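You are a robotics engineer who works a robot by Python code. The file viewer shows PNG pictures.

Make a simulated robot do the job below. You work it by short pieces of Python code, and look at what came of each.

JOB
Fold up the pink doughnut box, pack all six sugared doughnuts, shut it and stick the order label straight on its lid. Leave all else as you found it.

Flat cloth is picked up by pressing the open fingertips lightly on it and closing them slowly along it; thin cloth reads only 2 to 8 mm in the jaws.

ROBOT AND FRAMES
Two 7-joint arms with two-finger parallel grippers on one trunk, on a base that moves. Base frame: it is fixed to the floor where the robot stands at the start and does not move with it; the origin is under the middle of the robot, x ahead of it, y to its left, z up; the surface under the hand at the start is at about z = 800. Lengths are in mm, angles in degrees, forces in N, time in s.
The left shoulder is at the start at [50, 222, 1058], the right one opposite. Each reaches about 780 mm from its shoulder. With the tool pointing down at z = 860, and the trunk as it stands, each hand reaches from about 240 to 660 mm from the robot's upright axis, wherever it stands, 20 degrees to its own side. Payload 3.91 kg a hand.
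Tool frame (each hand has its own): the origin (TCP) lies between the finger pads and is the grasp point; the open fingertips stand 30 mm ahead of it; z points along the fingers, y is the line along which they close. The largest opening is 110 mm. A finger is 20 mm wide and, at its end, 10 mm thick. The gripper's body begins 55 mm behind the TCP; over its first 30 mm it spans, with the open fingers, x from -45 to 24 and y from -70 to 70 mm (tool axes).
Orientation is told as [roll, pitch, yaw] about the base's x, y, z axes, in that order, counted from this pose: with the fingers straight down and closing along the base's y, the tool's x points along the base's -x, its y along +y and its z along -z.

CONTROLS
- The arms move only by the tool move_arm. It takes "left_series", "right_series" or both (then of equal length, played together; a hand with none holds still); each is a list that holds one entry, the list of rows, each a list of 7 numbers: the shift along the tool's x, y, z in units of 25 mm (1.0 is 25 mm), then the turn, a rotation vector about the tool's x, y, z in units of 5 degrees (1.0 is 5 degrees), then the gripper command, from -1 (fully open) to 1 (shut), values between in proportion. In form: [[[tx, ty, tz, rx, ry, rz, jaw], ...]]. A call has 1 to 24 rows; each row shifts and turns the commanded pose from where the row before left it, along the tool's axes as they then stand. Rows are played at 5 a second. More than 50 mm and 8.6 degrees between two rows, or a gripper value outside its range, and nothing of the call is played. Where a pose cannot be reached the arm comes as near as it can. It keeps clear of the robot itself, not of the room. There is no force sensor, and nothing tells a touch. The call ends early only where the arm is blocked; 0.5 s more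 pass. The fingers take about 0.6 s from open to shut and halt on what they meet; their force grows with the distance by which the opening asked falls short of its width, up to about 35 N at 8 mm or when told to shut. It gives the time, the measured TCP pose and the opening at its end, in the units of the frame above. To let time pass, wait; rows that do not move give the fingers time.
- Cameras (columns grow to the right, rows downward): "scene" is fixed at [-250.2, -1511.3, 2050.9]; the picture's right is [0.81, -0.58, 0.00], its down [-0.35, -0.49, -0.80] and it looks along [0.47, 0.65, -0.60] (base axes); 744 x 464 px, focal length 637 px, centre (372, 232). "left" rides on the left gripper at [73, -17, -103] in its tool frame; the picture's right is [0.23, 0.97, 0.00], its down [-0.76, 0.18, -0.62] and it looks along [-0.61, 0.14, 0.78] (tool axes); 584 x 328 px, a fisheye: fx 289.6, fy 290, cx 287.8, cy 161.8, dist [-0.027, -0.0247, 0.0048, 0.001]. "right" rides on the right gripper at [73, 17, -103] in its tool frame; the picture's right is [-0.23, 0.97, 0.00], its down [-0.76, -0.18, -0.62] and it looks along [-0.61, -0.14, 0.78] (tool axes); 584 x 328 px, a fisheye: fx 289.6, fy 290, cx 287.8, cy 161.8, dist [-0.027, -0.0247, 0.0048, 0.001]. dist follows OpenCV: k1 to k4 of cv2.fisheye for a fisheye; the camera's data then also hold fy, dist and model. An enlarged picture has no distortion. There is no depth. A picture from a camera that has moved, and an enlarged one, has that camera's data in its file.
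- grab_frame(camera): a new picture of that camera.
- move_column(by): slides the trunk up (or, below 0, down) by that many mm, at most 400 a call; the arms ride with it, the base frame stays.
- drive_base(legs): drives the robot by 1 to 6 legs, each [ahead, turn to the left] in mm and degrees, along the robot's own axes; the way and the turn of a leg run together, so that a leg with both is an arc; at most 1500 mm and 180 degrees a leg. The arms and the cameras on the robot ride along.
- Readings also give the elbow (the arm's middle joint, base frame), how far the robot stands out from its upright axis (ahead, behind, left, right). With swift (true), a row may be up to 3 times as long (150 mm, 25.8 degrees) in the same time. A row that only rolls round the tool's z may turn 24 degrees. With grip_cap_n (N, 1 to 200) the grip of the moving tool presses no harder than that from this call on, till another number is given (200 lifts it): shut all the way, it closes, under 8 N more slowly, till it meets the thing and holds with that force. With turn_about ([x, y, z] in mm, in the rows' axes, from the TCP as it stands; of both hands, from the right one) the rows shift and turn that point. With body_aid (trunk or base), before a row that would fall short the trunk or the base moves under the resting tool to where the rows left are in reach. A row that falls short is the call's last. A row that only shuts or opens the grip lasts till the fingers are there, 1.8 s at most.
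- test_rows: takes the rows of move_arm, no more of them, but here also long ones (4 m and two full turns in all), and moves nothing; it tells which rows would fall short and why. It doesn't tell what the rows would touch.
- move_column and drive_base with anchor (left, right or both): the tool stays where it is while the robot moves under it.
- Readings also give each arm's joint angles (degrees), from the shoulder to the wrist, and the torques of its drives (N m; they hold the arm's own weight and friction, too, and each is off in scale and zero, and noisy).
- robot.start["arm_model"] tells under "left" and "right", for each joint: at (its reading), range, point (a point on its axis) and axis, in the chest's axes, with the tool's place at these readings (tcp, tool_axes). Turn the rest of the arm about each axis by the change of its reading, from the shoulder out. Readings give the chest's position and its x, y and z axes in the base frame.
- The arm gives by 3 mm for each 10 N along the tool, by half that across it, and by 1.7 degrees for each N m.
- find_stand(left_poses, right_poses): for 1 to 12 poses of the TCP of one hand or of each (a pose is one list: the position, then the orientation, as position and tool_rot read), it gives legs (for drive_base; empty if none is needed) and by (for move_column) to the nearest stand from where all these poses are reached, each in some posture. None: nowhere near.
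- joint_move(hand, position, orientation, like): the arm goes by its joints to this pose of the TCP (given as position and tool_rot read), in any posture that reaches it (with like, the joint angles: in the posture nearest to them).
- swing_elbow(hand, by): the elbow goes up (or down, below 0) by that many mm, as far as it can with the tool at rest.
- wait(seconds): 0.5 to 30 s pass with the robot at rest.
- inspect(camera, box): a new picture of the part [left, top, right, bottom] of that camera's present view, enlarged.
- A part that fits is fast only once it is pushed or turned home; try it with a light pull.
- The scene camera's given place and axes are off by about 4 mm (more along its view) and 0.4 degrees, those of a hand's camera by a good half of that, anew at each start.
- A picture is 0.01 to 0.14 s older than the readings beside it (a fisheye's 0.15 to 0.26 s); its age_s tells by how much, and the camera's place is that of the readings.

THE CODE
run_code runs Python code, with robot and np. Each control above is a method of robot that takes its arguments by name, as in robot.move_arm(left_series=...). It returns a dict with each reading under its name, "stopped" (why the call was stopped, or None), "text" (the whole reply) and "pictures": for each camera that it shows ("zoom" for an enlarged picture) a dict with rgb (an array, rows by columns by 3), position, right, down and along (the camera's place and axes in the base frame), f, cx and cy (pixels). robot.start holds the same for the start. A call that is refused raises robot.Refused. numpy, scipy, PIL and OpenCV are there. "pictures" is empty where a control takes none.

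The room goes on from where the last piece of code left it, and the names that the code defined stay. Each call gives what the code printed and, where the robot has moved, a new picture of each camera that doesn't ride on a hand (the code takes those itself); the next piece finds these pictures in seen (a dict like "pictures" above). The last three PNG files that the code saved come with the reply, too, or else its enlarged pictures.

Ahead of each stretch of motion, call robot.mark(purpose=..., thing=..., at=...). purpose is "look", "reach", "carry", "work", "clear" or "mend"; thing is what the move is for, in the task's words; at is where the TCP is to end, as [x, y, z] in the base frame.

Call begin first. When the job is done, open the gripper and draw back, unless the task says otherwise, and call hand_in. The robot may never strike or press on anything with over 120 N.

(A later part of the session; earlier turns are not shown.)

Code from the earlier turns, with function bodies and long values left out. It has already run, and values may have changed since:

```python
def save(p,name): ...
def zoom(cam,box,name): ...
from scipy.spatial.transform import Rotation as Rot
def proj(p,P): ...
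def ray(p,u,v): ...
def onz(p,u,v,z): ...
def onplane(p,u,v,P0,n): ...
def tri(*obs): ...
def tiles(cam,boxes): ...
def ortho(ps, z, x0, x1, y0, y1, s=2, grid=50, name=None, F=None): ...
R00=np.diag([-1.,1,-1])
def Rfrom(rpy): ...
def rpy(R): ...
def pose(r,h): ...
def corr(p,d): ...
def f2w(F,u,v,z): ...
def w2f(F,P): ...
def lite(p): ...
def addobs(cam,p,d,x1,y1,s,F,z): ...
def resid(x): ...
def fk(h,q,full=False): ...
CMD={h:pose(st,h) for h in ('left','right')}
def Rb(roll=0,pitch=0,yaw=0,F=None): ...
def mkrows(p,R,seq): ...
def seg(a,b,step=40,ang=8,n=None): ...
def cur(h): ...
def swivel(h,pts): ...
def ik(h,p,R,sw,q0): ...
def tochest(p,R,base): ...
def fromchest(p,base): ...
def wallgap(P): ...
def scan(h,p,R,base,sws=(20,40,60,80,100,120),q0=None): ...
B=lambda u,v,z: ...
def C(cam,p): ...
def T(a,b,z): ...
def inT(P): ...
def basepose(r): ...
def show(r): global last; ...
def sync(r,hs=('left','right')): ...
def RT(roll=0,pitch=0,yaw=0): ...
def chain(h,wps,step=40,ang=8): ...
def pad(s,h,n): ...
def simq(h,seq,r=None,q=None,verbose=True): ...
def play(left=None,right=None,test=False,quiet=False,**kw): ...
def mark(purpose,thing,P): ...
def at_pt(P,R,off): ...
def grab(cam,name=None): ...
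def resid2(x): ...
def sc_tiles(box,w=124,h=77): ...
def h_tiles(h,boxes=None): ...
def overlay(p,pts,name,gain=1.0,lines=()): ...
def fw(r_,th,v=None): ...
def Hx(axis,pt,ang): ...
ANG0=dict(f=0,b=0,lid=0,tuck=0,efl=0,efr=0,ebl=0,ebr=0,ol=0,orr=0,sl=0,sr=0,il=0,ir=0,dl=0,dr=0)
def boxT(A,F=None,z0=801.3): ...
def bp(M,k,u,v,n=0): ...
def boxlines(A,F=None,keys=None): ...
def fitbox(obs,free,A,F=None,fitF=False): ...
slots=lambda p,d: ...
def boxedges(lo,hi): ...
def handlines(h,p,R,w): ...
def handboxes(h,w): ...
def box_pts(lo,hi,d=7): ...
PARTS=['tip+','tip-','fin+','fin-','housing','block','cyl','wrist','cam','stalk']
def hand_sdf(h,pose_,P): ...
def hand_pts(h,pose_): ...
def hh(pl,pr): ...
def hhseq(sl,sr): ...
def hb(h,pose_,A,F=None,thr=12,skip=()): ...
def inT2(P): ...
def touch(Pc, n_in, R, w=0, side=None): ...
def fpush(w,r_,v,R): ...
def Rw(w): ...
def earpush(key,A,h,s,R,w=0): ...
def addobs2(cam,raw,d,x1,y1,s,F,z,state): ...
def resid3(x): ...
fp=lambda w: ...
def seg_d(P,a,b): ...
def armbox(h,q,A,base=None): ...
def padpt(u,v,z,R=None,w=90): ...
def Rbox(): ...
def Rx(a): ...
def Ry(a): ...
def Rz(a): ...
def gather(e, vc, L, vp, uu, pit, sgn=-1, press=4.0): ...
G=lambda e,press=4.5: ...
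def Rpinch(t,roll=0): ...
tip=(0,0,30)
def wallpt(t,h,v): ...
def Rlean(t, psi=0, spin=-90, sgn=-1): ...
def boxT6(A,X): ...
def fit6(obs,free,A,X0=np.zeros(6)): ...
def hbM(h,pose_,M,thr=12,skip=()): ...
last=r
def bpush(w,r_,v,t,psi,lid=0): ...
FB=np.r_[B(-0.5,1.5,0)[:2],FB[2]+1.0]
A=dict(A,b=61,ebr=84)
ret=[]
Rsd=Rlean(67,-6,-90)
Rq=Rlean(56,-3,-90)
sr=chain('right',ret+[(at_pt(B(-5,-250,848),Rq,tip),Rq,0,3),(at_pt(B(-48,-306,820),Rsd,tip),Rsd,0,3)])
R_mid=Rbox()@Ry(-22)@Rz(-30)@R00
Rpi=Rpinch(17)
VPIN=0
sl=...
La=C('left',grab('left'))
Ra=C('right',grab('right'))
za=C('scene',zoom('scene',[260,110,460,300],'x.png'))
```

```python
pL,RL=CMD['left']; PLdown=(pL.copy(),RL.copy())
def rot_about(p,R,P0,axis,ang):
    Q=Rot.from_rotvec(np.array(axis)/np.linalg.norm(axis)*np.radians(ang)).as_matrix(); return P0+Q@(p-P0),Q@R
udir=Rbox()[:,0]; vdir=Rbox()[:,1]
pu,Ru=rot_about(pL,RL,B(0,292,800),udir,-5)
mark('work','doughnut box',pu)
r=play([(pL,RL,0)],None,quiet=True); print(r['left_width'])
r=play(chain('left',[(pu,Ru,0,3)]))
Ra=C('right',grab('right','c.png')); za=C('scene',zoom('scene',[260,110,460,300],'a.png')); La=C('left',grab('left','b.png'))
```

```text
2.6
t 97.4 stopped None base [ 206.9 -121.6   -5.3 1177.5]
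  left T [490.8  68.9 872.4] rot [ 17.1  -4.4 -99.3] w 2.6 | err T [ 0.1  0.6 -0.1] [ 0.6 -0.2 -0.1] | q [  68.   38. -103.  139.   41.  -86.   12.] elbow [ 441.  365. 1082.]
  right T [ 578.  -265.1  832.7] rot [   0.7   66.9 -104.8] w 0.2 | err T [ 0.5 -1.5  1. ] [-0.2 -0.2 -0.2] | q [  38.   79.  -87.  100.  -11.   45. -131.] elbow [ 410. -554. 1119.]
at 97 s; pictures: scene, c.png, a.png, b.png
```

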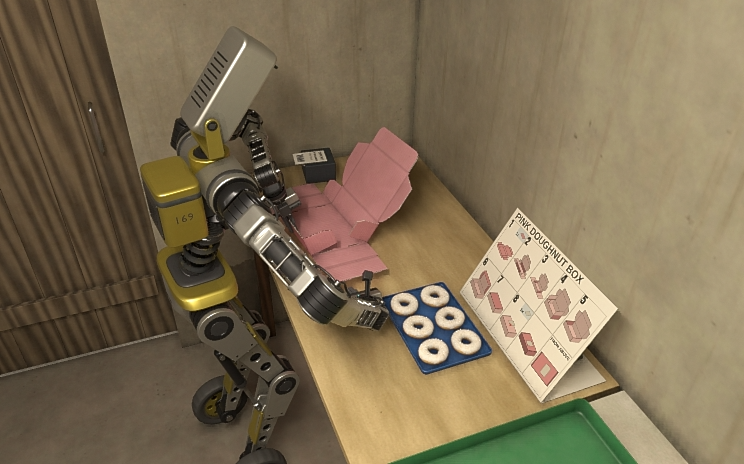

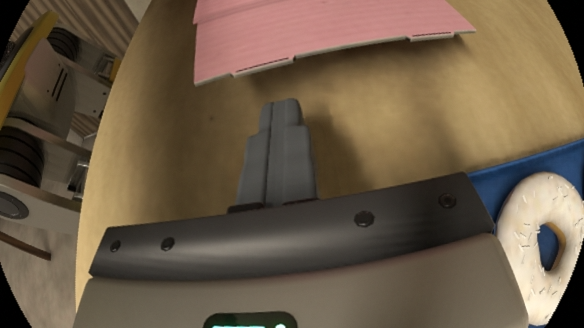

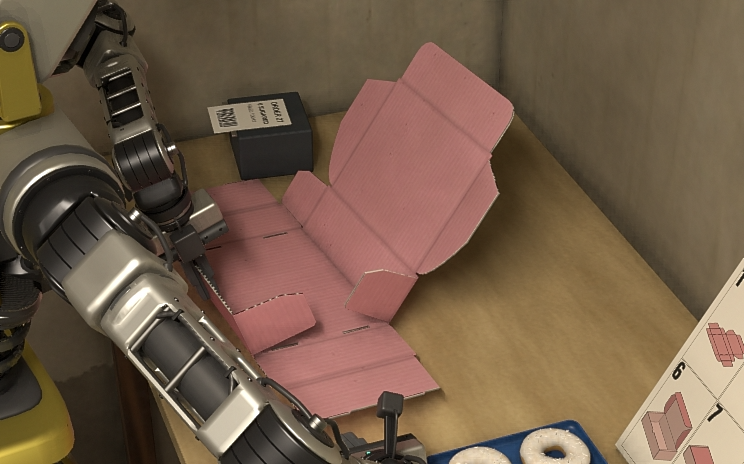

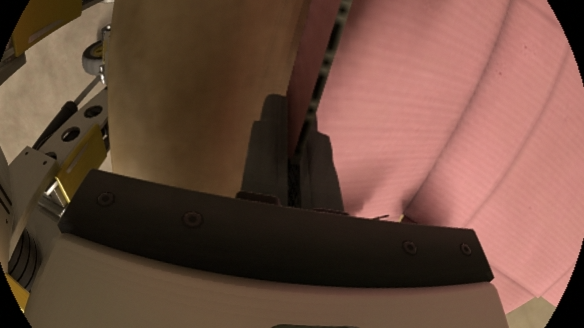

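```python
X,e=tri((za,440,389),(Ra,476,31)); print(w2f(FB,X),e)
print(w2f(FB,onplane(Ra,195,84,B(0,-289,0),vdir)))
pV,RV=rot_about(PLdown[0],PLdown[1],B(-91.6,0,801.3),vdir,17); pV=pV-np.array([0,0,1.0]); print(rpy(RV),w2f(FB,pV))
def spush(o,r_,u,t,spin,w=0,psi=0,sgn=-1):
    R=Rlean(t,psi,spin,sgn); k='orr' if sgn<0 else 'ol'; M=boxT(dict(ANG0,**{k:o}))
    return (touch(bp(M,k,u,sgn*(140.7+r_)),M[k][:3,2],R,w),R,w)
plan=[(14,124,-46,67,-90,0),(22,124,-44,66,-88,0),(33,125,-42,62,-82,0),(45,126,-38,56,-74,0),(56,127,-34,50,-66,0),(66,128,-30,45,-58,0),(74,130,-26,40,-50,0),(80,131,-22,36,-42,0),(85,132,-18,32,-35,0),(89,133,-15,29,-27,0)]
sr=chain('right',[(at_pt(B(-48,-264,820),Rsd,tip),Rsd,0,2)]+[spush(*p)+(1,) for p in plan])
sl=[cur('left')]*2+chain('left',[(PLdown[0],PLdown[1],0,3),(pV,RV,0,3)])
play(sl,sr,test=True); print(hhseq(sl,sr))
A=dict(A,b=58,lid=-1,ebr=84)
for p,q in zip(plan,sr[2:]): print(p[0],hb('right',q,dict(A,f=90,orr=p[0]),thr=8))
print([np.degrees(np.linalg.norm(Rot.from_matrix(a[1].T@b[1]).as_rotvec())).round(1) for a,b in zip(sr[:-1],sr[1:])])
```

```text
[  86.25 -288.    836.7 ] [0.4463395416175869, 0.4463395416177708]
[ -86.95 -289.    848.65]
[  0.     0.   -99.21] [-91.6   0.  848.3]
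 sim left qmin [  66.   33. -106.  124.   39.  -89.   -0.] qmax [ 69.  38. -99. 139.  64. -83.  13.] elbow b [343. 366.] end elbow [ 458.  346. 1081.] sw 84 err 0.2
 sim right qmin [  38.   53.  -92.  100.  -91.   36. -130.] qmax [ 81.  78. -87. 126. -12.  57. -76.] elbow b [-549. -467.] end elbow [ 544. -467. 1148.] sw 90 err 0.0
12 rows; every row is in reach
(112.0, 'L block', 'R tip+', 11)
14 [('tip+', 'ir', -3.8), ('tip-', 'ir', -3.8), ('fin+', 'ir', 1.2), ('fin-', 'ir', 1.2)]
22 [('tip+', 'ir', -1.0), ('tip-', 'ir', -0.6), ('fin+', 'ir', 1.1), ('fin-', 'ir', 1.1)]
33 [('tip+', 'ir', 0.1), ('tip-', 'ir', 1.5), ('fin+', 'ir', 2.7), ('fin-', 'ir', 3.9)]
45 [('tip+', 'ir', 0.2), ('tip-', 'ir', 2.4), ('fin+', 'ir', 4.7), ('fin-', 'ir', 7.8)]
56 [('tip+', 'ir', 0.1), ('tip-', 'ir', 3.6), ('fin+', 'ir', 6.5)]
66 [('tip+', 'ir', 0.3), ('tip-', 'ir', 4.4)]
74 [('tip+', 'ir', -0.6), ('tip-', 'ir', 5.1)]
80 [('tip+', 'ir', -0.2), ('tip-', 'ir', 5.8)]
85 [('tip+', 'ir', 0.2), ('tip-', 'ir', 6.4)]
89 [('tip+', 'ir', -0.2), ('tip-', 'ir', 6.5)]
[np.float64(0.0), np.float64(6.0), np.float64(2.2), np.float64(7.2), np.float64(10.0), np.float64(10.0), np.float64(9.4), np.float64(9.4), np.float64(8.9), np.float64(8.1), np.float64(8.5)]
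at 97 s; pictures: scene
```

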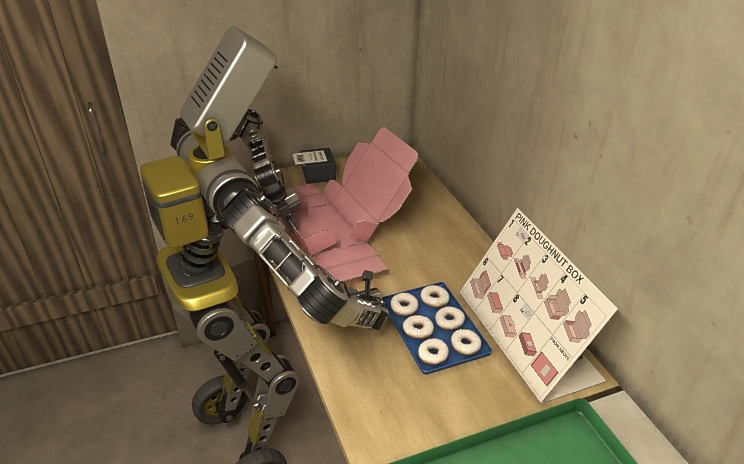

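```python
def flow(h,wps,step=35,ang=8.2,n=None,start=None):
    W=[start or cur(h)]+[(np.array(w[0],float),w[1],float(w[2])) for w in wps]
    c=[max(np.linalg.norm(b[0]-a[0])/step,np.degrees(np.linalg.norm(Rot.from_matrix(a[1].T@b[1]).as_rotvec()))/ang,abs(b[2]-a[2])/40,1e-3) for a,b in zip(W[:-1],W[1:])]
    cum=np.r_[0,np.cumsum(c)]; n=n or int(np.ceil(cum[-1]-1e-6)); out=[]
    for s_ in np.linspace(0,cum[-1],n+1)[1:]:
        i=min(np.searchsorted(cum,s_,'left')-1,len(c)-1); i=max(i,0); f=(s_-cum[i])/c[i]; a,b=W[i],W[i+1]
        out.append((a[0]+(b[0]-a[0])*f,a[1]@Rot.from_rotvec(Rot.from_matrix(a[1].T@b[1]).as_rotvec()*f).as_matrix(),a[2]+(b[2]-a[2])*f))
    return out
s0=chain('right',[(at_pt(B(-48,-263,820),Rsd,tip),Rsd,0,2)])
sr=s0+flow('right',[spush(*p) for p in plan],step=22,start=s0[-1])
n=len(sr); print(n)
sl=[cur('left')]*2+chain('left',[(PLdown[0],PLdown[1],0,3),(PLdown[0]-[0,0,1],PLdown[1],0,n-8),(pV,RV,0,3)])
mark('work','right side wall of the doughnut box',sr[-1][0])
r=play(sl,sr); print(r['right_joint torques'])
A1=dict(A,f=90,efr=90,ebr=90,orr=89)
Ra=C('right',grab('right')); overlay(Ra,[],'c.png',1.0,boxlines(A1,keys=['f','efr','b','ebr','orr','ir']))
La=C('left',grab('left')); overlay(La,[],'b.png',1.0,boxlines(A1,keys=['f','efr','b','ebr','orr','ir']))
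za=C('scene',zoom('scene',[270,130,430,300],'a.png'))
```

```text
13
t 100.4 stopped None base [ 207.4 -122.2   -5.3 1175.8]
  left T [504.5  64.1 849. ] rot [  0.    0.1 -98.8] w 2.6 | err T [-0.6 -0.3  0.7] [ 0.1 -0.   0.4] | q [ 69.  33. -98. 124.  64. -84.   0.] elbow [ 459.  346. 1079.]
  right T [602.7 -98.  955.9] rot [ 26.3  12.7 -33.2] w 0.2 | err T [-0. -2.  1.] [ 0. -0.  0.] | q [ 84.  53. -95. 124. -89.  56. -81.] elbow [ 545. -467. 1156.]
[9.75, 0.45, 6.05, 0.02, 0.14, -0.45, 0.05]
at 100 s; pictures: scene, c.png, b.png, a.png
```

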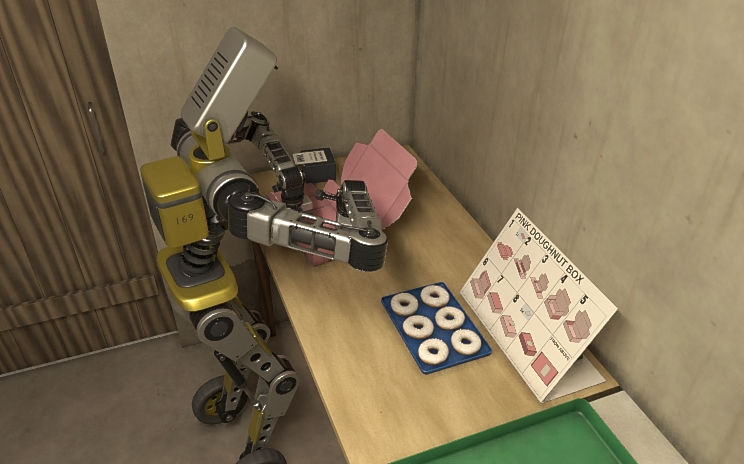

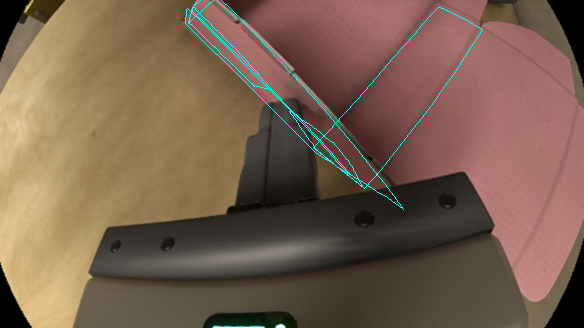

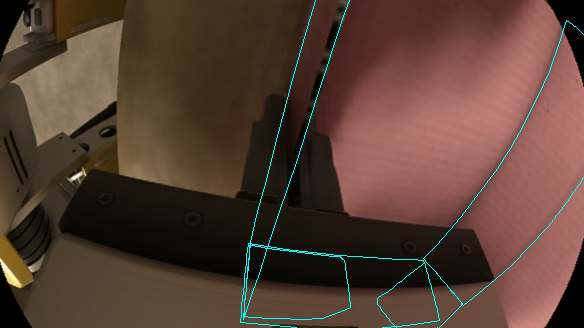

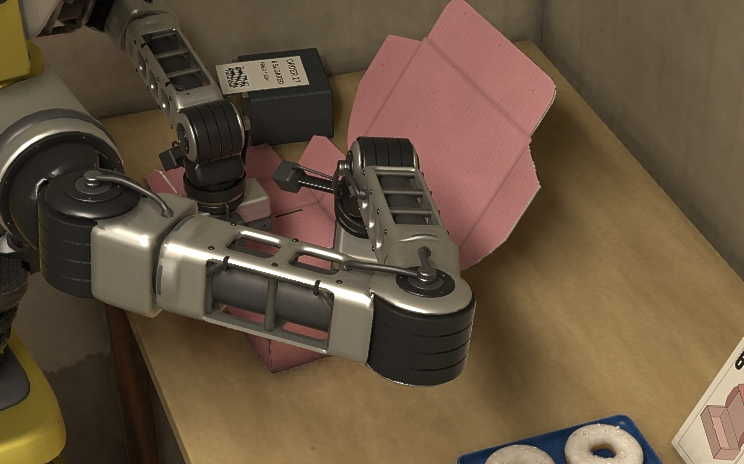

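```python
def Rroll(t,spin=0,pit=0,sgn=-1): return Rbox()@Rx(-sgn*t)@Ry(pit)@Rz(spin)@R00
def rollA(ps,sgn=-1,o=90):
    k='r' if sgn<0 else 'l'; return {('orr' if sgn<0 else 'ol'):o,'s'+k:min(ps,90),'i'+k:max(ps-90,0)}
def rpush(ps,r_,u,t,spin,w,pit=0,sgn=-1):
    R=Rroll(t,spin,pit,sgn); k='ir' if sgn<0 else 'il'; M=boxT(dict(ANG0,**rollA(ps,sgn)))
    return (touch(bp(M,k,u,sgn*(221.5+r_)),M[k][:3,2],R,w,side=-sgn),R,w)
def tipsxz(q,sgn=-1):
    p,R,w=q; return [np.round([ -sgn*(w2f(FB,p+R@np.array([0,s*w/2,30]))[1]-sgn*140.7),(p+R@np.array([0,s*w/2,30]))[2]-801.3],1) for s in (-sgn,sgn)]
planR=[(8,53,-13,27,-20,16,-3),(18,53,-11,25,-13,36,-6),(30,53,-9,23,-6,54,-9),(43,53,-7,21,0,66,-12),(56,53,-5,20,0,72,-12),(70,53,-3,19,0,72,-12),(84,53,0,18,0,70,-12),(97,54,0,16,0,66,-10),(110,55,0,12,0,60,-8),(124,56,0,8,0,53,-6),(138,57,0,5,0,44,-4),(151,58,0,2,0,34,-2),(163,59,0,0,0,24,0)]
hl=pose(last,'left')+(3,)
for p in planR:
    q=rpush(*p); print(p[0],tipsxz(q),[c for c in hb('right',q,dict(A1,b=58 if p[0]<60 else 85,**rollA(p[0])),thr=8)],hh(hl,q))
sr=chain('right',[rpush(*p)+(1,) for p in planR]); play(None,sr,test=True)
print([np.degrees(np.linalg.norm(Rot.from_matrix(a[1].T@b[1]).as_rotvec())).round(1) for a,b in zip([cur('right')]+sr[:-1],sr)])
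```

```text
8 [array([ -2.9, 128.9]), array([-16.2, 121.8])] [('tip+', 'ir', 0.2)] (103.7, 'L block', 'R tip+')
18 [array([  7.8, 128. ]), array([-23.7, 112.4])] [('tip+', 'ir', 0.0)] (96.1, 'L block', 'R tip+')
30 [array([ 19.9, 124.5]), array([-29.2, 102.7])] [('tip+', 'ir', -0.3)] (88.0, 'L block', 'R tip+')
43 [array([ 31.8, 118.1]), array([-29.9,  94.5])] [('tip+', 'ir', -0.5)] (79.6, 'L block', 'R fin+')
56 [array([ 41.7, 108.8]), array([-25.9,  84.1])] [('tip+', 'ir', 0.1)] (71.8, 'L housing', 'R tip+')
70 [array([50.8, 96.5]), array([-17.3,  73.1])] [('tip+', 'ir', 0.0)] (64.8, 'L housing', 'R fin+')
84 [array([56.5, 83.6]), array([-10.1,  62. ])] [('tip+', 'ir', 0.4)] (57.9, 'L block', 'R housing')
97 [array([59.1, 70.8]), array([-4.3, 52.6])] [('tip-', 'efr', 5.7), ('tip-', 'ebr', 5.8), ('tip-', 'orr', 3.0), ('tip+', 'ir', 1.4)] (54.0, 'L block', 'R housing')
110 [array([58.2, 58.1]), array([-0.5, 45.6])] [('tip-', 'efr', 1.7), ('tip-', 'ebr', 1.9), ('tip-', 'orr', -1.1), ('fin-', 'orr', 5.1), ('tip-', 'sr', 5.1), ('fin-', 'sr', 5.1), ('tip+', 'ir', 0.4)] (50.6, 'L block', 'R housing')
124 [array([53.7, 45. ]), array([ 1.2, 37.6])] [('tip-', 'efr', 0.3), ('tip-', 'ebr', 0.3), ('fin-', 'ebr', 5.9), ('tip-', 'orr', -2.2), ('fin-', 'orr', 1.9), ('tip-', 'sr', 5.6), ('fin-', 'sr', 2.6), ('tip+', 'ir', 0.1)] (47.0, 'L housing', 'R housing')
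138 [array([45.8, 33.3]), array([ 1.9, 29.4])] [('tip-', 'efr', -0.5), ('fin-', 'efr', 2.1), ('tip-', 'ebr', -0.5), ('fin-', 'ebr', 2.1), ('tip-', 'orr', -2.8), ('fin-', 'orr', -0.6), ('fin-', 'sr', 0.7), ('tip+', 'ir', 0.7), ('fin-', 'ir', 7.2)] (45.7, 'L block', 'R cam')
151 [array([35.9, 24.3]), array([ 1.9, 23.1])] [('tip-', 'efr', -0.4), ('fin-', 'efr', 0.6), ('tip-', 'ebr', -0.5), ('fin-', 'ebr', 0.6), ('tip-', 'orr', -3.0), ('fin-', 'orr', -2.1), ('fin-', 'sr', -1.4), ('tip+', 'ir', 1.0), ('fin-', 'ir', 5.1)] (44.5, 'L block', 'R cam')
163 [array([25. , 18.3]), array([ 1. , 18.3])] [('tip-', 'efr', 0.4), ('fin-', 'efr', 0.4), ('tip-', 'ebr', 0.4), ('fin-', 'ebr', 0.4), ('tip-', 'orr', -2.3), ('fin-', 'orr', -2.3), ('fin-', 'sr', -2.3), ('tip+', 'ir', 0.9), ('fin-', 'ir', 4.2)] (46.2, 'L block', 'R cam')
 sim right qmin [  82.   23. -107.  104. -118.   57.  -92.] qmax [ 86.  51. -96. 128. -96.  72. -81.] elbow b [-460. -328.] end elbow [ 608. -328. 1131.] sw 97 err 0.0
13 rows; every row is in reach
[np.float64(7.9), np.float64(8.0), np.float64(8.1), np.float64(7.3), np.float64(1.0), np.float64(1.0), np.float64(1.0), np.float64(2.8), np.float64(4.5), np.float64(4.5), np.float64(3.6), np.float64(3.6), np.float64(2.8)]
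at 100 s; pictures: scene
```

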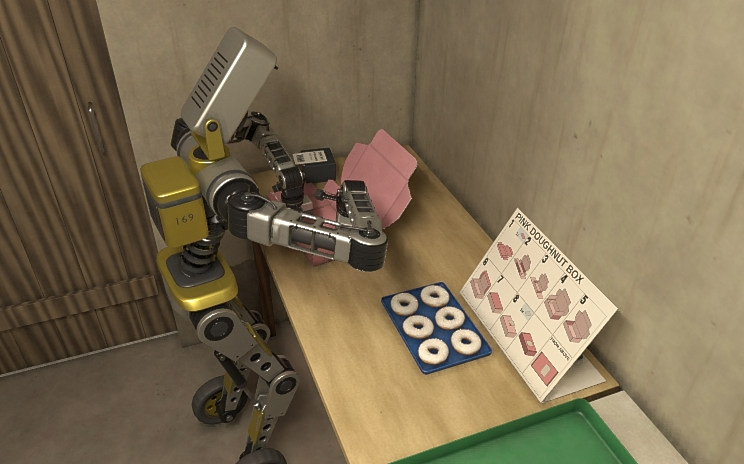

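```python
sr=chain('right',[rpush(*p)+(1,) for p in planR[:6]])
mark('work','right inner wall of the doughnut box',rpush(*planR[-1])[0])
r=play(None,sr); print(r['right_joint torques'])
A1=dict(A,f=90,b=65,efr=90,ebr=95,**rollA(70))
Ra=C('right',grab('right','b.png')); overlay(Ra,[],'c.png',1.0,boxlines(A1,keys=['f','efr','b','ebr','orr','ir']))
za=C('scene',zoom('scene',[270,130,430,300],'a.png'))
```

```text
t 102.0 stopped None base [ 207.  -122.2   -5.3 1175.9]
  left T [504.7  64.2 848.9] rot [  0.2   0.1 -98.8] w 2.6 | err T [-0.4 -0.3  0.6] [ 0.1 -0.2  0.4] | q [ 68.  33. -99. 124.  63. -84.   0.] elbow [ 459.  346. 1079.]
  right T [610.  -61.6 914.8] rot [ 19.8 -11.8 -13.2] w 72.4 | err T [ 1.6 -1.9  0.9] [ 0.3 -0.5  0.1] | q [  83.   40. -101.  124. -117.   61.  -83.] elbow [ 586. -409. 1144.]
[8.61, 0.61, 4.21, 0.29, -0.48, -0.14, 0.16]
at 102 s; pictures: scene, b.png, c.png, a.png
```

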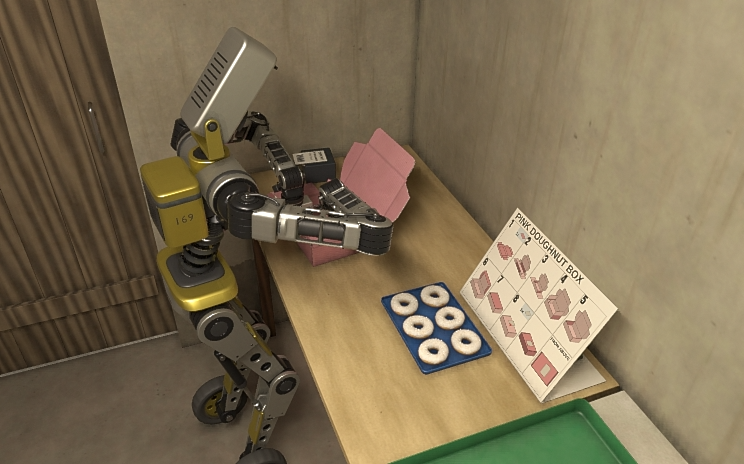

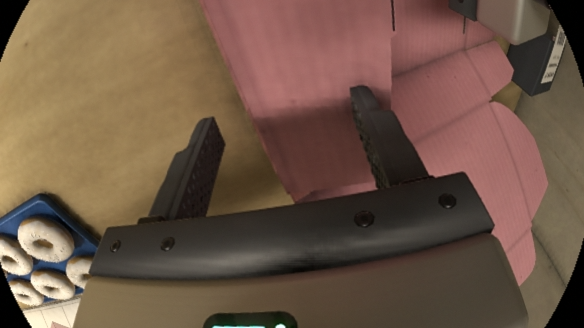

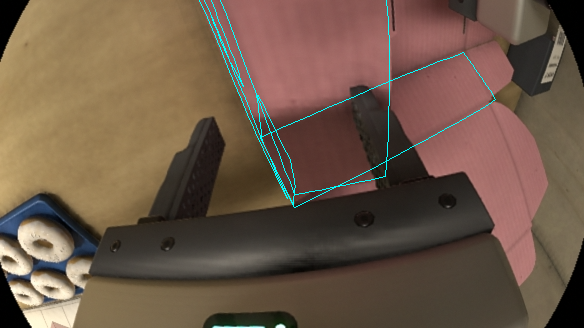

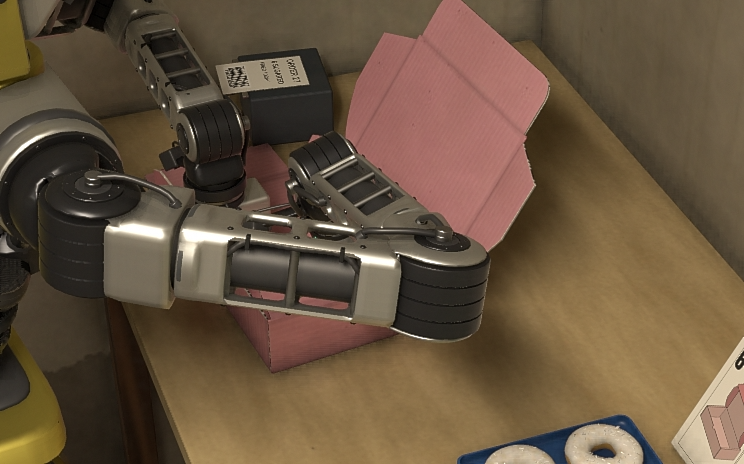

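```python
z=C('right',zoom('right',[270,140,390,230],'x.png')); overlay(z,[],'a.png',1.3,boxlines(dict(A1,b=60,ebr=115),keys=['b','ebr','ir']))
z2=C('left',zoom('left',[400,170,540,310],'b.png'))
A3,_=fitbox([(za,'lid',(344,-130),(527,138)),(za,'lid',(344,130),(420,38))],['b'],dict(A1,lid=-1))
```

```text
{'b': 57.9} F(T) [596.3  73.2] 5.49 res mm [-1.5  0.9  2.4 -3.1]
at 102 s; pictures: x.png, a.png, b.png
```

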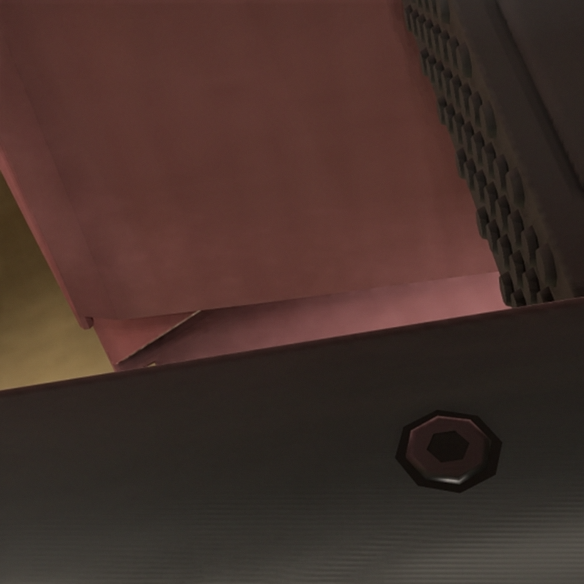

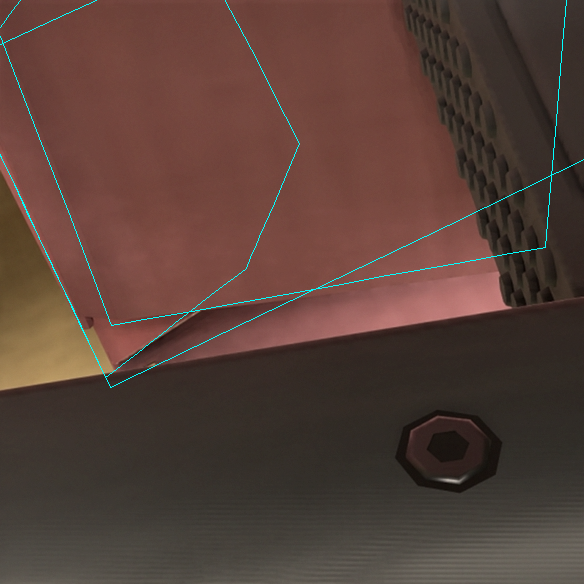

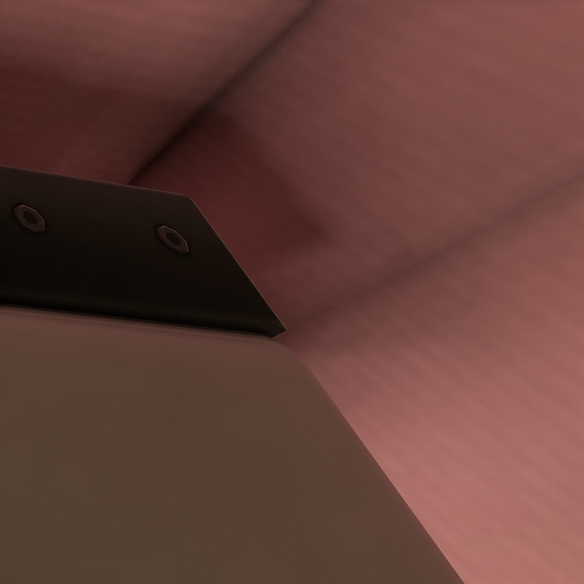

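```python
sr=chain('right',[rpush(80,53,-1,18,0,71,-12)+(1,),rpush(89,53,0,18,0,65,-12)+(1,)])
print(tipsxz(sr[-1]))
D=T(-8,-133,0); ease=[.08,.24,.44,.64,.82,.95,1]
sr+= [(sr[-1][0]+D*f,sr[-1][1],sr[-1][2]) for f in ease]
sl=[cur('left')]*2+[(CMD['left'][0]+D*f,CMD['left'][1],0) for f in ease]
play(sl,sr,test=True)
mark('carry','doughnut box',sl[-1][0])
r=play(sl,sr); print(r['right_joint torques'])
FB=FB+np.r_[D[:2],0]
A1=dict(A,f=90,b=70,efr=90,ebr=125,**rollA(89))
Ra=C('right',grab('right','b.png')); overlay(Ra,[],'c.png',1.0,boxlines(A1,keys=['f','efr','b','ebr','orr','ir']))
za=C('scene',zoom('scene',[270,130,470,330],'x.png')); overlay(za,[],'a.png',1.0,boxlines(A1));
```

```text
[array([57.6, 78.6]), array([-4.2, 58.5])]
 sim left qmin [ 66.   6. -99. 110.  64. -89.  -1.] qmax [ 69.  33. -97. 124.  64. -84.  11.] elbow b [220. 346.] end elbow [ 509.  220. 1051.] sw 75 err 0.2
 sim right qmin [  82.   36. -107.  121. -119.   55. -100.] qmax [  84.   65. -102.  132. -116.   62.  -82.] elbow b [-512. -392.] end elbow [ 499. -512. 1154.] sw 98 err 0.2
9 rows; every row is in reach
t 104.3 stopped None base [ 205.7 -121.4   -5.3 1178.7]
  left T [497.4 -66.4 849. ] rot [  0.1   0.1 -98.5] w 2.6 | err T [0.3 2.1 0.7] [ 0.1 -0.1  0.7] | q [ 66.   7. -98. 110.  64. -89.  12.] elbow [ 510.  218. 1053.]
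  right T [ 603.7 -181.8  902.2] rot [ 18.9 -11.9 -12.9] w 65.8 | err T [1.4 0.3 4.4] [ 0.4 -0.6  0.2] | q [  83.   66. -106.  132. -116.   54. -101.] elbow [ 500. -514. 1154.]
[4.68, 0.61, 1.63, 0.71, 0.02, 0.54, -0.01]
at 104 s; pictures: scene, c.png, x.png, a.png
```

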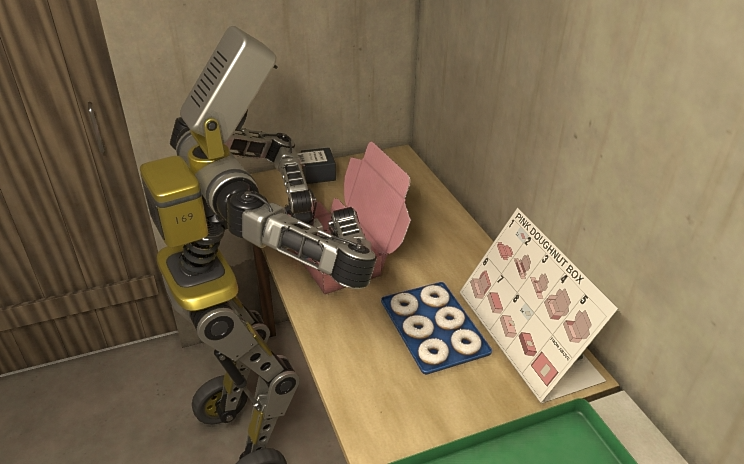

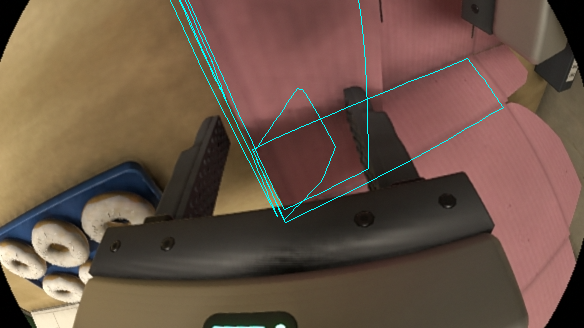

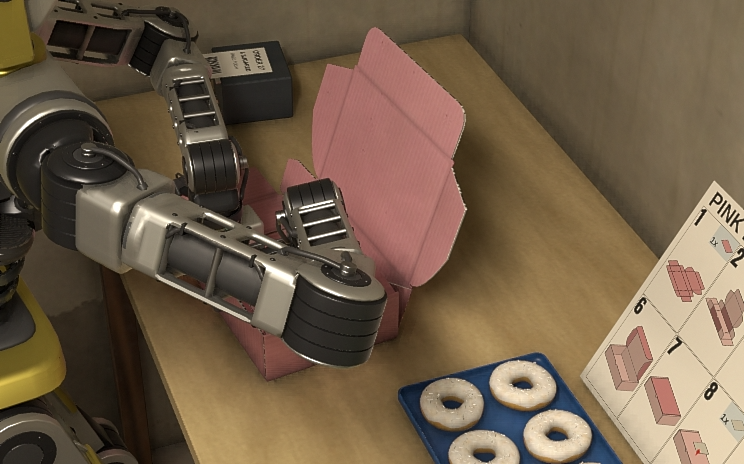

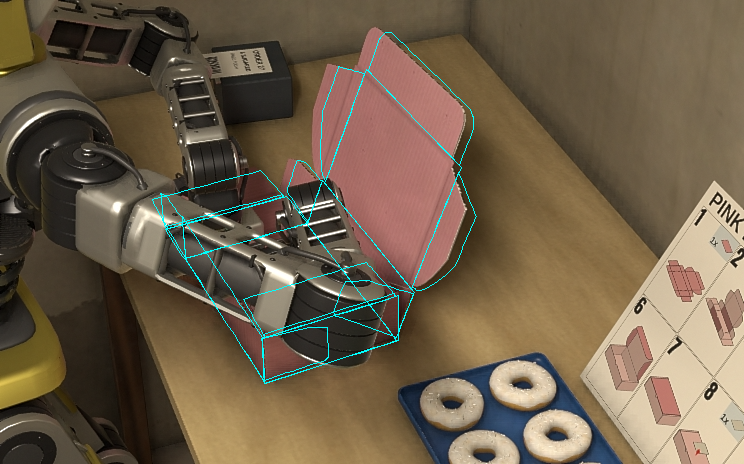

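```python
zb=C('scene',zoom('scene',[320,165,400,225],'a.png'))
zr=C('right',zoom('right',[420,10,570,160],'b.png'))
A3,F3=fitbox([(za,'lid',(344,-130),(453,162)),(za,'lid',(344,130),(360,70)),(za,'dl',(314,193),(328,65)),(za,'base',(-92.5,-141),(266,380)),(za,'lid',(166,-130),(411,288))],['b'],dict(A1,lid=-1),fitF=True)
```

```text
{'b': 72.4} F(T) [588.8 -58.2] 6.3 res mm [ 0.9  2.9 -3.5 -4.3  3.6  0.6  0.5  3.2 -1.5 -2.9]
at 104 s; pictures: a.png, b.png
```

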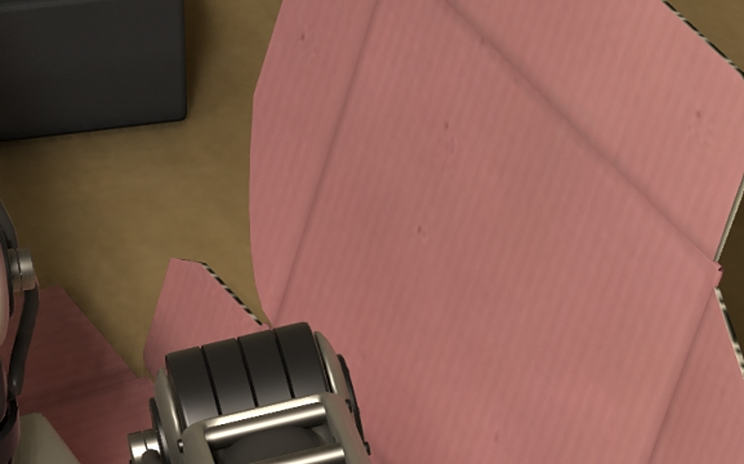

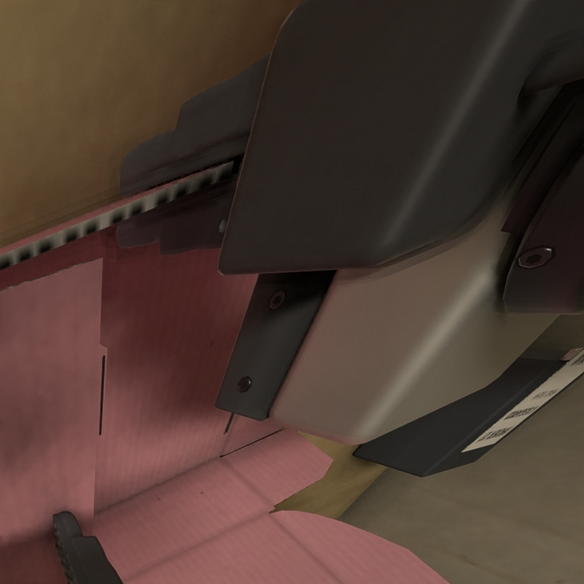

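```python
for a_,b_ in (((172,258),(333,462)),((203,261),(319,481)),((272,327),(273,511))):
    X,e=tri((zb,*a_),(zr,*b_)); print(w2f(FB,X),np.round(e,1))
A3,F3=fitbox([(zb,'ebl',(147.3,225.2),(172,258)),(zb,'ebl',(158.5,199),(203,261)),(zr,'ebl',(147.3,225.2),(333,462)),(zr,'ebl',(158.5,199),(319,481)),(zr,'b',(165,136),(273,511)),(zr,'b',(91.6,138),(222,456)),(za,'base',(-92.5,-141),(266,380)),(zb,'lid',(344,-130),(719,266))],['b','ebl','lid'],dict(A1,lid=-1),fitF=True)
```

```text
[105.24 229.75 854.04] [0.6 0.6]
[112.09 209.38 862.38] [0.4 0.4]
[112.61 143.82 870.2 ] [1.9 1.9]
{'b': 68.2, 'ebl': -3.1, 'lid': 3.9} F(T) [587.  -51.9] 7.33 res mm [-0.  -2.2  0.2 -0.4 -1.3  0.3  1.7 -0.8 -1.1  0.  -1.6 -1.3 -0.1 -0.2  0.  -0.8]
at 104 s; pictures: none, as the robot has not moved
```

```python
FB=F3.copy(); A1=dict(A1,b=69,lid=3,ebl=-3,f=88)
def ear_grip(key,A,h,s,lean):
    M=boxT(A)[key]; su=-1 if key[1]=='f' else 1; sv=1 if key[2]=='l' else -1
    hdir=su*M[:3,0]; sdir=sv*M[:3,1]; z=-np.cos(np.radians(lean))*hdir-np.sin(np.radians(lean))*sdir
    x=np.cos(np.radians(lean))*sdir-np.sin(np.radians(lean))*hdir; R=np.stack([x,np.cross(z,x),z],1)
    return at_pt(bp({key:M},key,su*(91.6+h),sv*(138+s)),R,tip),R
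pe,Re=ear_grip('ebl',A1,24,62,20); pe2,_=ear_grip('ebl',A1,84,76,20); print(rpy(Re))
pL,RL=CMD['left']
Rm=Rbox()@Ry(10)@Rx(-10)@Rz(-90)@R00
sl=[(pL,RL,40)]+flow('left',[(pL+[0,0,68],RL,44),(B(-10,130,935),Rm,44),(pe2,Re,44)],step=42,start=(pL,RL,40))
sl+=seg(sl[-1],(pe,Re,40),n=3)
hr=pose(last,'right')+(66,)
print(min(hh(q,hr) for q in sl)); print([(i,hb('left',q,A1,thr=8)) for i,q in enumerate(sl) if hb('left',q,A1,thr=8)])
pe3,Re3=rot_about(pe,Re,B(91.6,0,801.3),Rbox()[:,1],-22)
play(sl+seg(sl[-1],(pe3,Re3,0),n=4),test=True)
```

```text
[-22.34 -19.69 -92.7 ]
(55.9, 'L block', 'R housing')
[(8, [('housing', 'dl', 6.5)]), (9, [('fin+', 'dl', 7.7), ('housing', 'dl', 0.1), ('block', 'dl', 4.3)]), (11, [('block', 'dl', 5.0)]), (12, [('block', 'dl', 0.2)]), (13, [('block', 'dl', 1.7)])]
 sim left qmin [ 61.   6. -98.  59.  64. -96. -63.] qmax [ 72.  45. -75. 117. 101. -70.  13.] elbow b [220. 389.] end elbow [ 406.  389. 1074.] sw 81 err 0.2
18 rows; every row is in reach
at 104 s; pictures: scene
```

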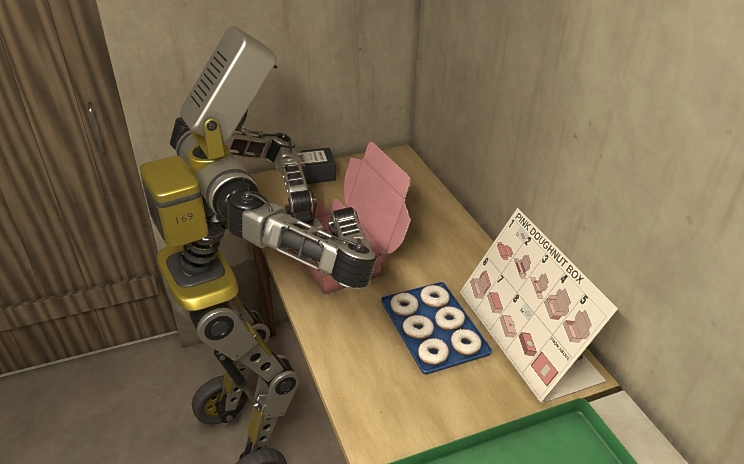

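```python
import inspect as _ins
print(A1); print(FB); print(planR)
ps=grab('scene','s.png'); pl=grab('left','l.png'); pr=grab('right','r.png')
```

```text
{'f': 88, 'b': 69, 'lid': 3, 'tuck': 0, 'efl': 0, 'efr': 90, 'ebl': -3, 'ebr': 125, 'ol': 0, 'orr': 90, 'sl': 0, 'sr': 89, 'il': 0, 'ir': 0, 'dl': 0, 'dr': 3}
[ 554.57 -199.16   -7.37]
[(8, 53, -13, 27, -20, 16, -3), (18, 53, -11, 25, -13, 36, -6), (30, 53, -9, 23, -6, 54, -9), (43, 53, -7, 21, 0, 66, -12), (56, 53, -5, 20, 0, 72, -12), (70, 53, -3, 19, 0, 72, -12), (84, 53, 0, 18, 0, 70, -12), (97, 54, 0, 16, 0, 66, -10), (110, 55, 0, 12, 0, 60, -8), (124, 56, 0, 8, 0, 53, -6), (138, 57, 0, 5, 0, 44, -4), (151, 58, 0, 2, 0, 34, -2), (163, 59, 0, 0, 0, 24, 0)]
at 104 s; pictures: s.png, l.png, r.png
```

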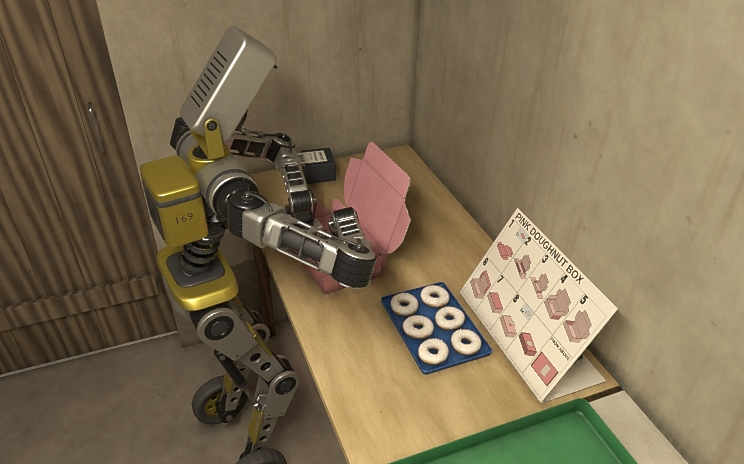

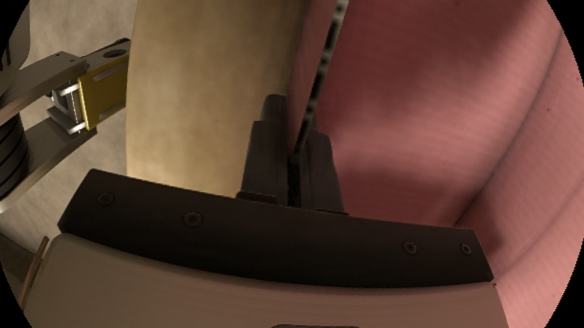

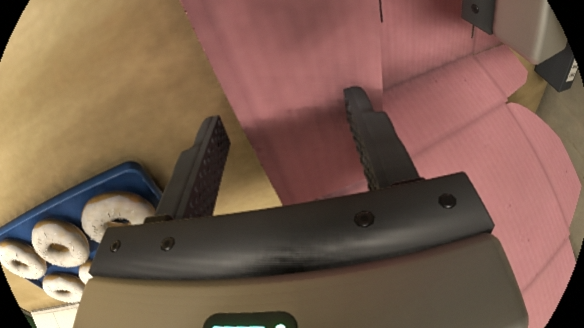

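```python
z1=zoom('right',[230,60,480,260],'z1.png')
z2=zoom('scene',[290,130,430,300],'z2.png')
for lean,s in ((20,62),(26,66),(30,68),(34,68),(40,70)):
    pe,Re=ear_grip('ebl',A1,24,s,lean)
    print(lean,s,np.round(inT(pe)),hb('left',(pe,Re,30),A1,thr=25))
print([ (np.round(inT(x[0])),np.round(rpy(x[1])),round(x[2])) for x in sl])
print(last['text'][:1500])
```

```text
20 62 [673. 171. 849.] [('tip+', 'ebl', 13.7), ('tip-', 'ebl', 13.7), ('fin+', 'ebl', 13.7), ('fin-', 'ebl', 13.7), ('housing', 'dl', 23.7), ('block', 'dl', 1.7), ('cyl', 'dl', 17.1), ('tip-', 'ol', 22.0), ('tip-', 'sl', 22.5), ('tip-', 'il', 24.6), ('tip+', 'table', 10.2), ('tip-', 'table', 24.5)]
26 66 [672. 178. 847.] [('tip+', 'ebl', 13.7), ('tip-', 'ebl', 13.7), ('fin+', 'ebl', 13.7), ('fin-', 'ebl', 13.7), ('block', 'dl', 17.3), ('tip+', 'ol', 24.4), ('tip-', 'ol', 21.0), ('tip-', 'sl', 21.0), ('tip-', 'il', 22.3), ('tip+', 'table', 9.3), ('tip-', 'table', 23.6)]
30 68 [671. 182. 846.] [('tip+', 'ebl', 13.7), ('tip-', 'ebl', 13.7), ('fin+', 'ebl', 13.7), ('fin-', 'ebl', 13.7), ('tip+', 'ol', 24.1), ('tip-', 'ol', 20.4), ('tip-', 'sl', 20.4), ('tip-', 'il', 21.2), ('tip+', 'table', 8.7), ('tip-', 'table', 23.0)]
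34 68 [671. 183. 845.] [('tip+', 'ebl', 13.7), ('tip-', 'ebl', 13.7), ('fin+', 'ebl', 13.7), ('fin-', 'ebl', 13.7), ('tip+', 'ol', 23.6), ('tip-', 'ol', 19.8), ('tip-', 'sl', 19.8), ('tip-', 'il', 20.8), ('tip+', 'table', 8.1), ('tip-', 'table', 22.4)]
40 70 [670. 188. 843.] [('tip+', 'ebl', 13.7), ('tip-', 'ebl', 13.7), ('fin+', 'ebl', 13.7), ('fin-', 'ebl', 13.7), ('tip+', 'ol', 23.0), ('tip-', 'ol', 19.1), ('tip-', 'sl', 19.1), ('tip-', 'il', 19.7), ('tip+', 'table', 7.3), ('tip-', 'table', 21.6)]
[(array([497., -69., 848.]), array([  0.,   0., -99.]), 40), (array([497., -69., 889.]), array([  0.,   0., -99.]), 42), (array([502., -57., 918.]), array([ -1.,  -1., -99.]), 44), (array([518., -20., 923.]), array([ -3.,  -3., -98.]), 44), (array([534.,  16., 927.]), array([ -6.,  -6., -97.]), 44), (array([550.,  53., 932.]), array([ -8.,  -8., -96.]), 44), (array([572.,  85., 932.]), array([-11., -11., -95.]), 44), (array([602., 111., 925.]), array([-14., -13., -95.]), 44), (array([633., 137., 918.]), array([-17., -15., -94.]), 44), (array([663., 162., 911.]), array([-19., -17., -94.]), 44), (array([693., 188., 904.]), array([-22., -20., -93.]), 44), (array([687., 182., 886.]), array([-22., -20., -93.]), 43), (array([680., 177., 867.]), array([-22., -20., -93.]), 41), (array([673., 171., 849.]), array([-22., -20., -93.]), 40)]
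time_s: 104.3
left_position: [464.3, -190.5, 849.0]
left_tool_rot: [0.1, 0.1, -98.5]
left_width: 2.6
left_joint angles: [65.9, 6.7, -97.9, 109.9, 63.8, -88.8, 12.0]
left_joint torques: [8.2, -2.66, 5.03, 2.53, -0.11, 0.83, -0.29]
left_elbow: [548.5, 81.7, 1053.2]
right_position: [537.8, -329.0, 902.2]
right_tool_rot: [18.9, -11.9, -12.9]
right_width: 65.8
right_joint angles: [82.8, 65.6, -106.2, 132.5, -116.3, 54.5, -101.2]
right_joint torques: [4.68, 0.61, 1.63, 0.71, 0.02, 0.54, -0.01]
right_elbow: [353.0, -623.6, 1154.4]
left joints allow a turn about the tool's z of: [190.0, -180.0]
right joints allow a turn about the tool's z of: [280.0, -80.0]
trunk travel left (down, up): [-421.0, 62.0]
robot x, y, heading: [205.6, -121.3, -5.5]
stands out: [388.0, 293.0, 296.0, 548.0]
chest position: [205.7, -121.4, 1178.7]
chest axes: [[0.9958, -0.0916, 0.0006], [0.0916, 0.9958, -0.0006], [-0.0005, 0.0007, 1.0]]
at 104 s; pictures: z1.png, z2.png
```

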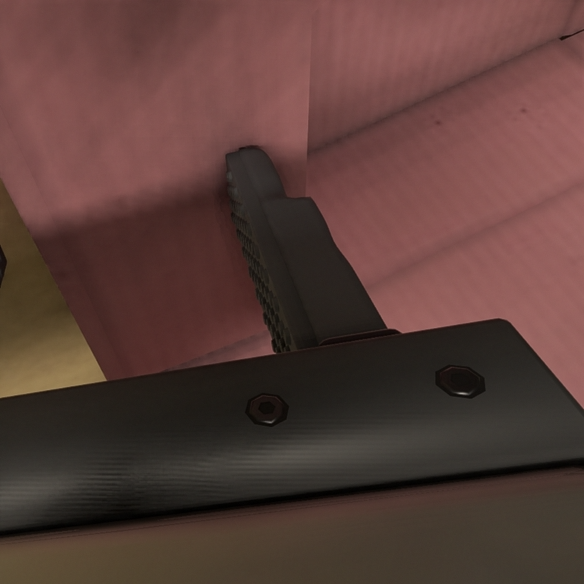

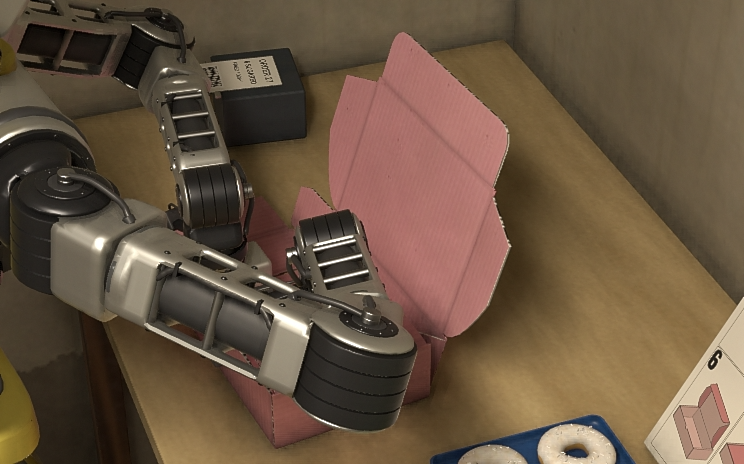

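```python
pe,Re=ear_grip('ebl',A1,24,66,28)
M=boxT(A1); hdir=M['ebl'][:3,0]; 
pe2=pe+hdir*62
p0,R0,w0=cur('left')
sl=chain('left',[(p0,R0,30,1)])
sl+=flow('left',[(p0+[0,0,68],R0,40),(B(-30,130,935),Rot.from_matrix(R0).as_matrix()@Rot.from_rotvec(Rot.from_matrix(R0.T@Re).as_rotvec()*0.5).as_matrix(),44),(pe2,Re,44)],step=40,start=sl[-1])
sl2=flow('left',[(pe,Re,40)],step=22,start=sl[-1])
for i,q in enumerate(sl+sl2): print(i,np.round(inT(q[0])),round(q[2]),hb('left',q,A1,thr=10),hh(q,cur('right')))
play(left=sl+sl2,test=True)
P0=B(91.6,0,801.3); ax=Rbox()[:,1]
pe3,Re3=rot_about(pe,Re,P0,ax,-22)
print(np.round(inT(pe3)),hb('left',(pe3,Re3,3),dict(A1,b=91),thr=20))
```

```text
0 [497. -69. 848.] 30 [] (55.1, 'L block', 'R housing')
1 [497. -69. 885.] 35 [] (55.0, 'L block', 'R housing')
2 [499. -63. 917.] 40 [] (61.2, 'L block', 'R housing')
3 [510. -28. 922.] 41 [] (92.0, 'L block', 'R housing')
4 [520.   8. 926.] 42 [] (129.2, 'L block', 'R housing')
5 [531.  43. 931.] 43 [] (167.1, 'L tip+', 'R tip+')
6 [545.  76. 934.] 44 [] (196.5, 'L tip+', 'R tip+')
7 [574.  97. 928.] 44 [] (213.4, 'L tip+', 'R tip+')
8 [604. 118. 922.] 44 [] (230.0, 'L tip-', 'R tip+')
9 [634. 139. 917.] 44 [('housing', 'dl', 3.1)] (248.0, 'L tip-', 'R tip+')
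10 [664. 160. 911.] 44 [('tip+', 'ebl', 7.7), ('housing', 'dl', 5.9), ('block', 'dl', 2.6)] (268.0, 'L tip-', 'R tip+')
11 [694. 182. 905.] 44 [] (291.2, 'L tip-', 'R tip+')
12 [687. 181. 886.] 43 [] (289.3, 'L tip-', 'R tip+')
13 [679. 180. 866.] 41 [] (288.8, 'L tip-', 'R tip+')
14 [672. 179. 847.] 40 [('tip+', 'table', 7.2)] (289.8, 'L tip-', 'R tip+')
 sim left qmin [ 62.   6. -98.  59.  64. -95. -67.] qmax [ 72.  42. -73. 120. 106. -84.  13.] elbow b [220. 381.] end elbow [ 450.  342. 1062.] sw 78 err 0.1
15 rows; every row is in reach
[653. 176. 852.] [('tip+', 'ebl', 0.2), ('tip-', 'ebl', 0.2), ('fin+', 'ebl', 0.2), ('fin-', 'ebl', 0.2), ('tip+', 'ol', 18.4), ('tip-', 'ol', 18.0), ('tip+', 'sl', 19.7), ('tip-', 'sl', 18.0), ('tip-', 'il', 19.5)]
at 104 s; pictures: scene
```

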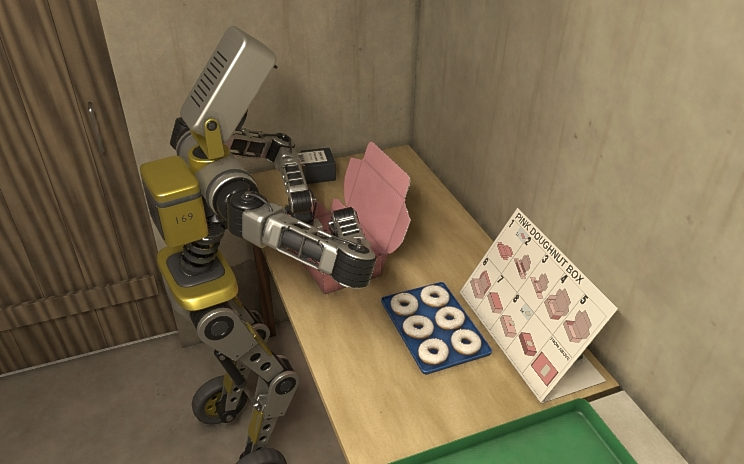

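```python
pe2=pe-Re[:,2]*68
Rm=R0@Rot.from_rotvec(Rot.from_matrix(R0.T@Re).as_rotvec()*0.65).as_matrix()
sl=chain('left',[(p0,R0,30,1)])
sl+=flow('left',[(p0+[0,0,68],R0,40),(B(-10,195,930),Rm,44),(pe2,Re,44)],step=40,start=sl[-1])
sl2=flow('left',[(pe,Re,40)],step=24,start=sl[-1])
bad=False
for i,q in enumerate(sl+sl2):
    c=hb('left',q,A1,thr=12); print(i,np.round(inT(q[0])),round(q[2]),c)
    bad|=any(x[2]<6 for x in c)
play(left=sl+sl2,test=True)
if not bad:
    mark('mend','back wall of the doughnut box (by its left ear)',pe)
    play(left=sl)
    pl=grab('left','l.png'); pr=grab('right','r.png')
    overlay(C('left',pl),[], 'lo.png', lines=boxlines(A1)) if False else None
```

```text
0 [497. -69. 848.] 30 [('tip-', 'f', 11.5), ('fin-', 'f', 10.5)]
1 [497. -69. 885.] 35 []
2 [499. -63. 917.] 40 []
3 [508. -27. 919.] 41 []
4 [517.   8. 921.] 41 []
5 [527.  44. 924.] 42 []
6 [536.  80. 926.] 43 []
7 [546. 115. 928.] 44 []
8 [562. 145. 928.] 44 []
9 [594. 162. 922.] 44 []
10 [626. 179. 915.] 44 []
11 [658. 196. 909.] 44 []
12 [691. 213. 902.] 44 []
13 [684. 202. 884.] 43 []
14 [678. 190. 865.] 41 []
15 [672. 179. 847.] 40 [('tip+', 'table', 7.2)]
 sim left qmin [ 63.   6. -98.  56.  64. -95. -69.] qmax [ 72.  52. -74. 121. 107. -83.  13.] elbow b [220. 411.] end elbow [ 451.  343. 1065.] sw 79 err 0.2
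16 rows; every row is in reach
t 107.6 stopped None base [ 206.9 -122.9   -5.3 1180.6]
  left T [688.5 214.4 902.9] rot [-23.8 -27.3 -88.9] w 43.7 | err T [-2.1  1.1  0.5] [-0.2  0.1  0.3] | q [ 68.  34. -72.  57. 106. -95. -69.] elbow [ 457.  351. 1090.]
  right T [ 603.1 -181.7  901.3] rot [ 18.9 -11.9 -12.9] w 65.9 | err T [0.7 0.4 3.5] [ 0.4 -0.6  0.2] | q [  82.   65. -106.  132. -117.   54. -101.] elbow [ 496. -513. 1157.]
at 108 s; pictures: scene, l.png, r.png
```

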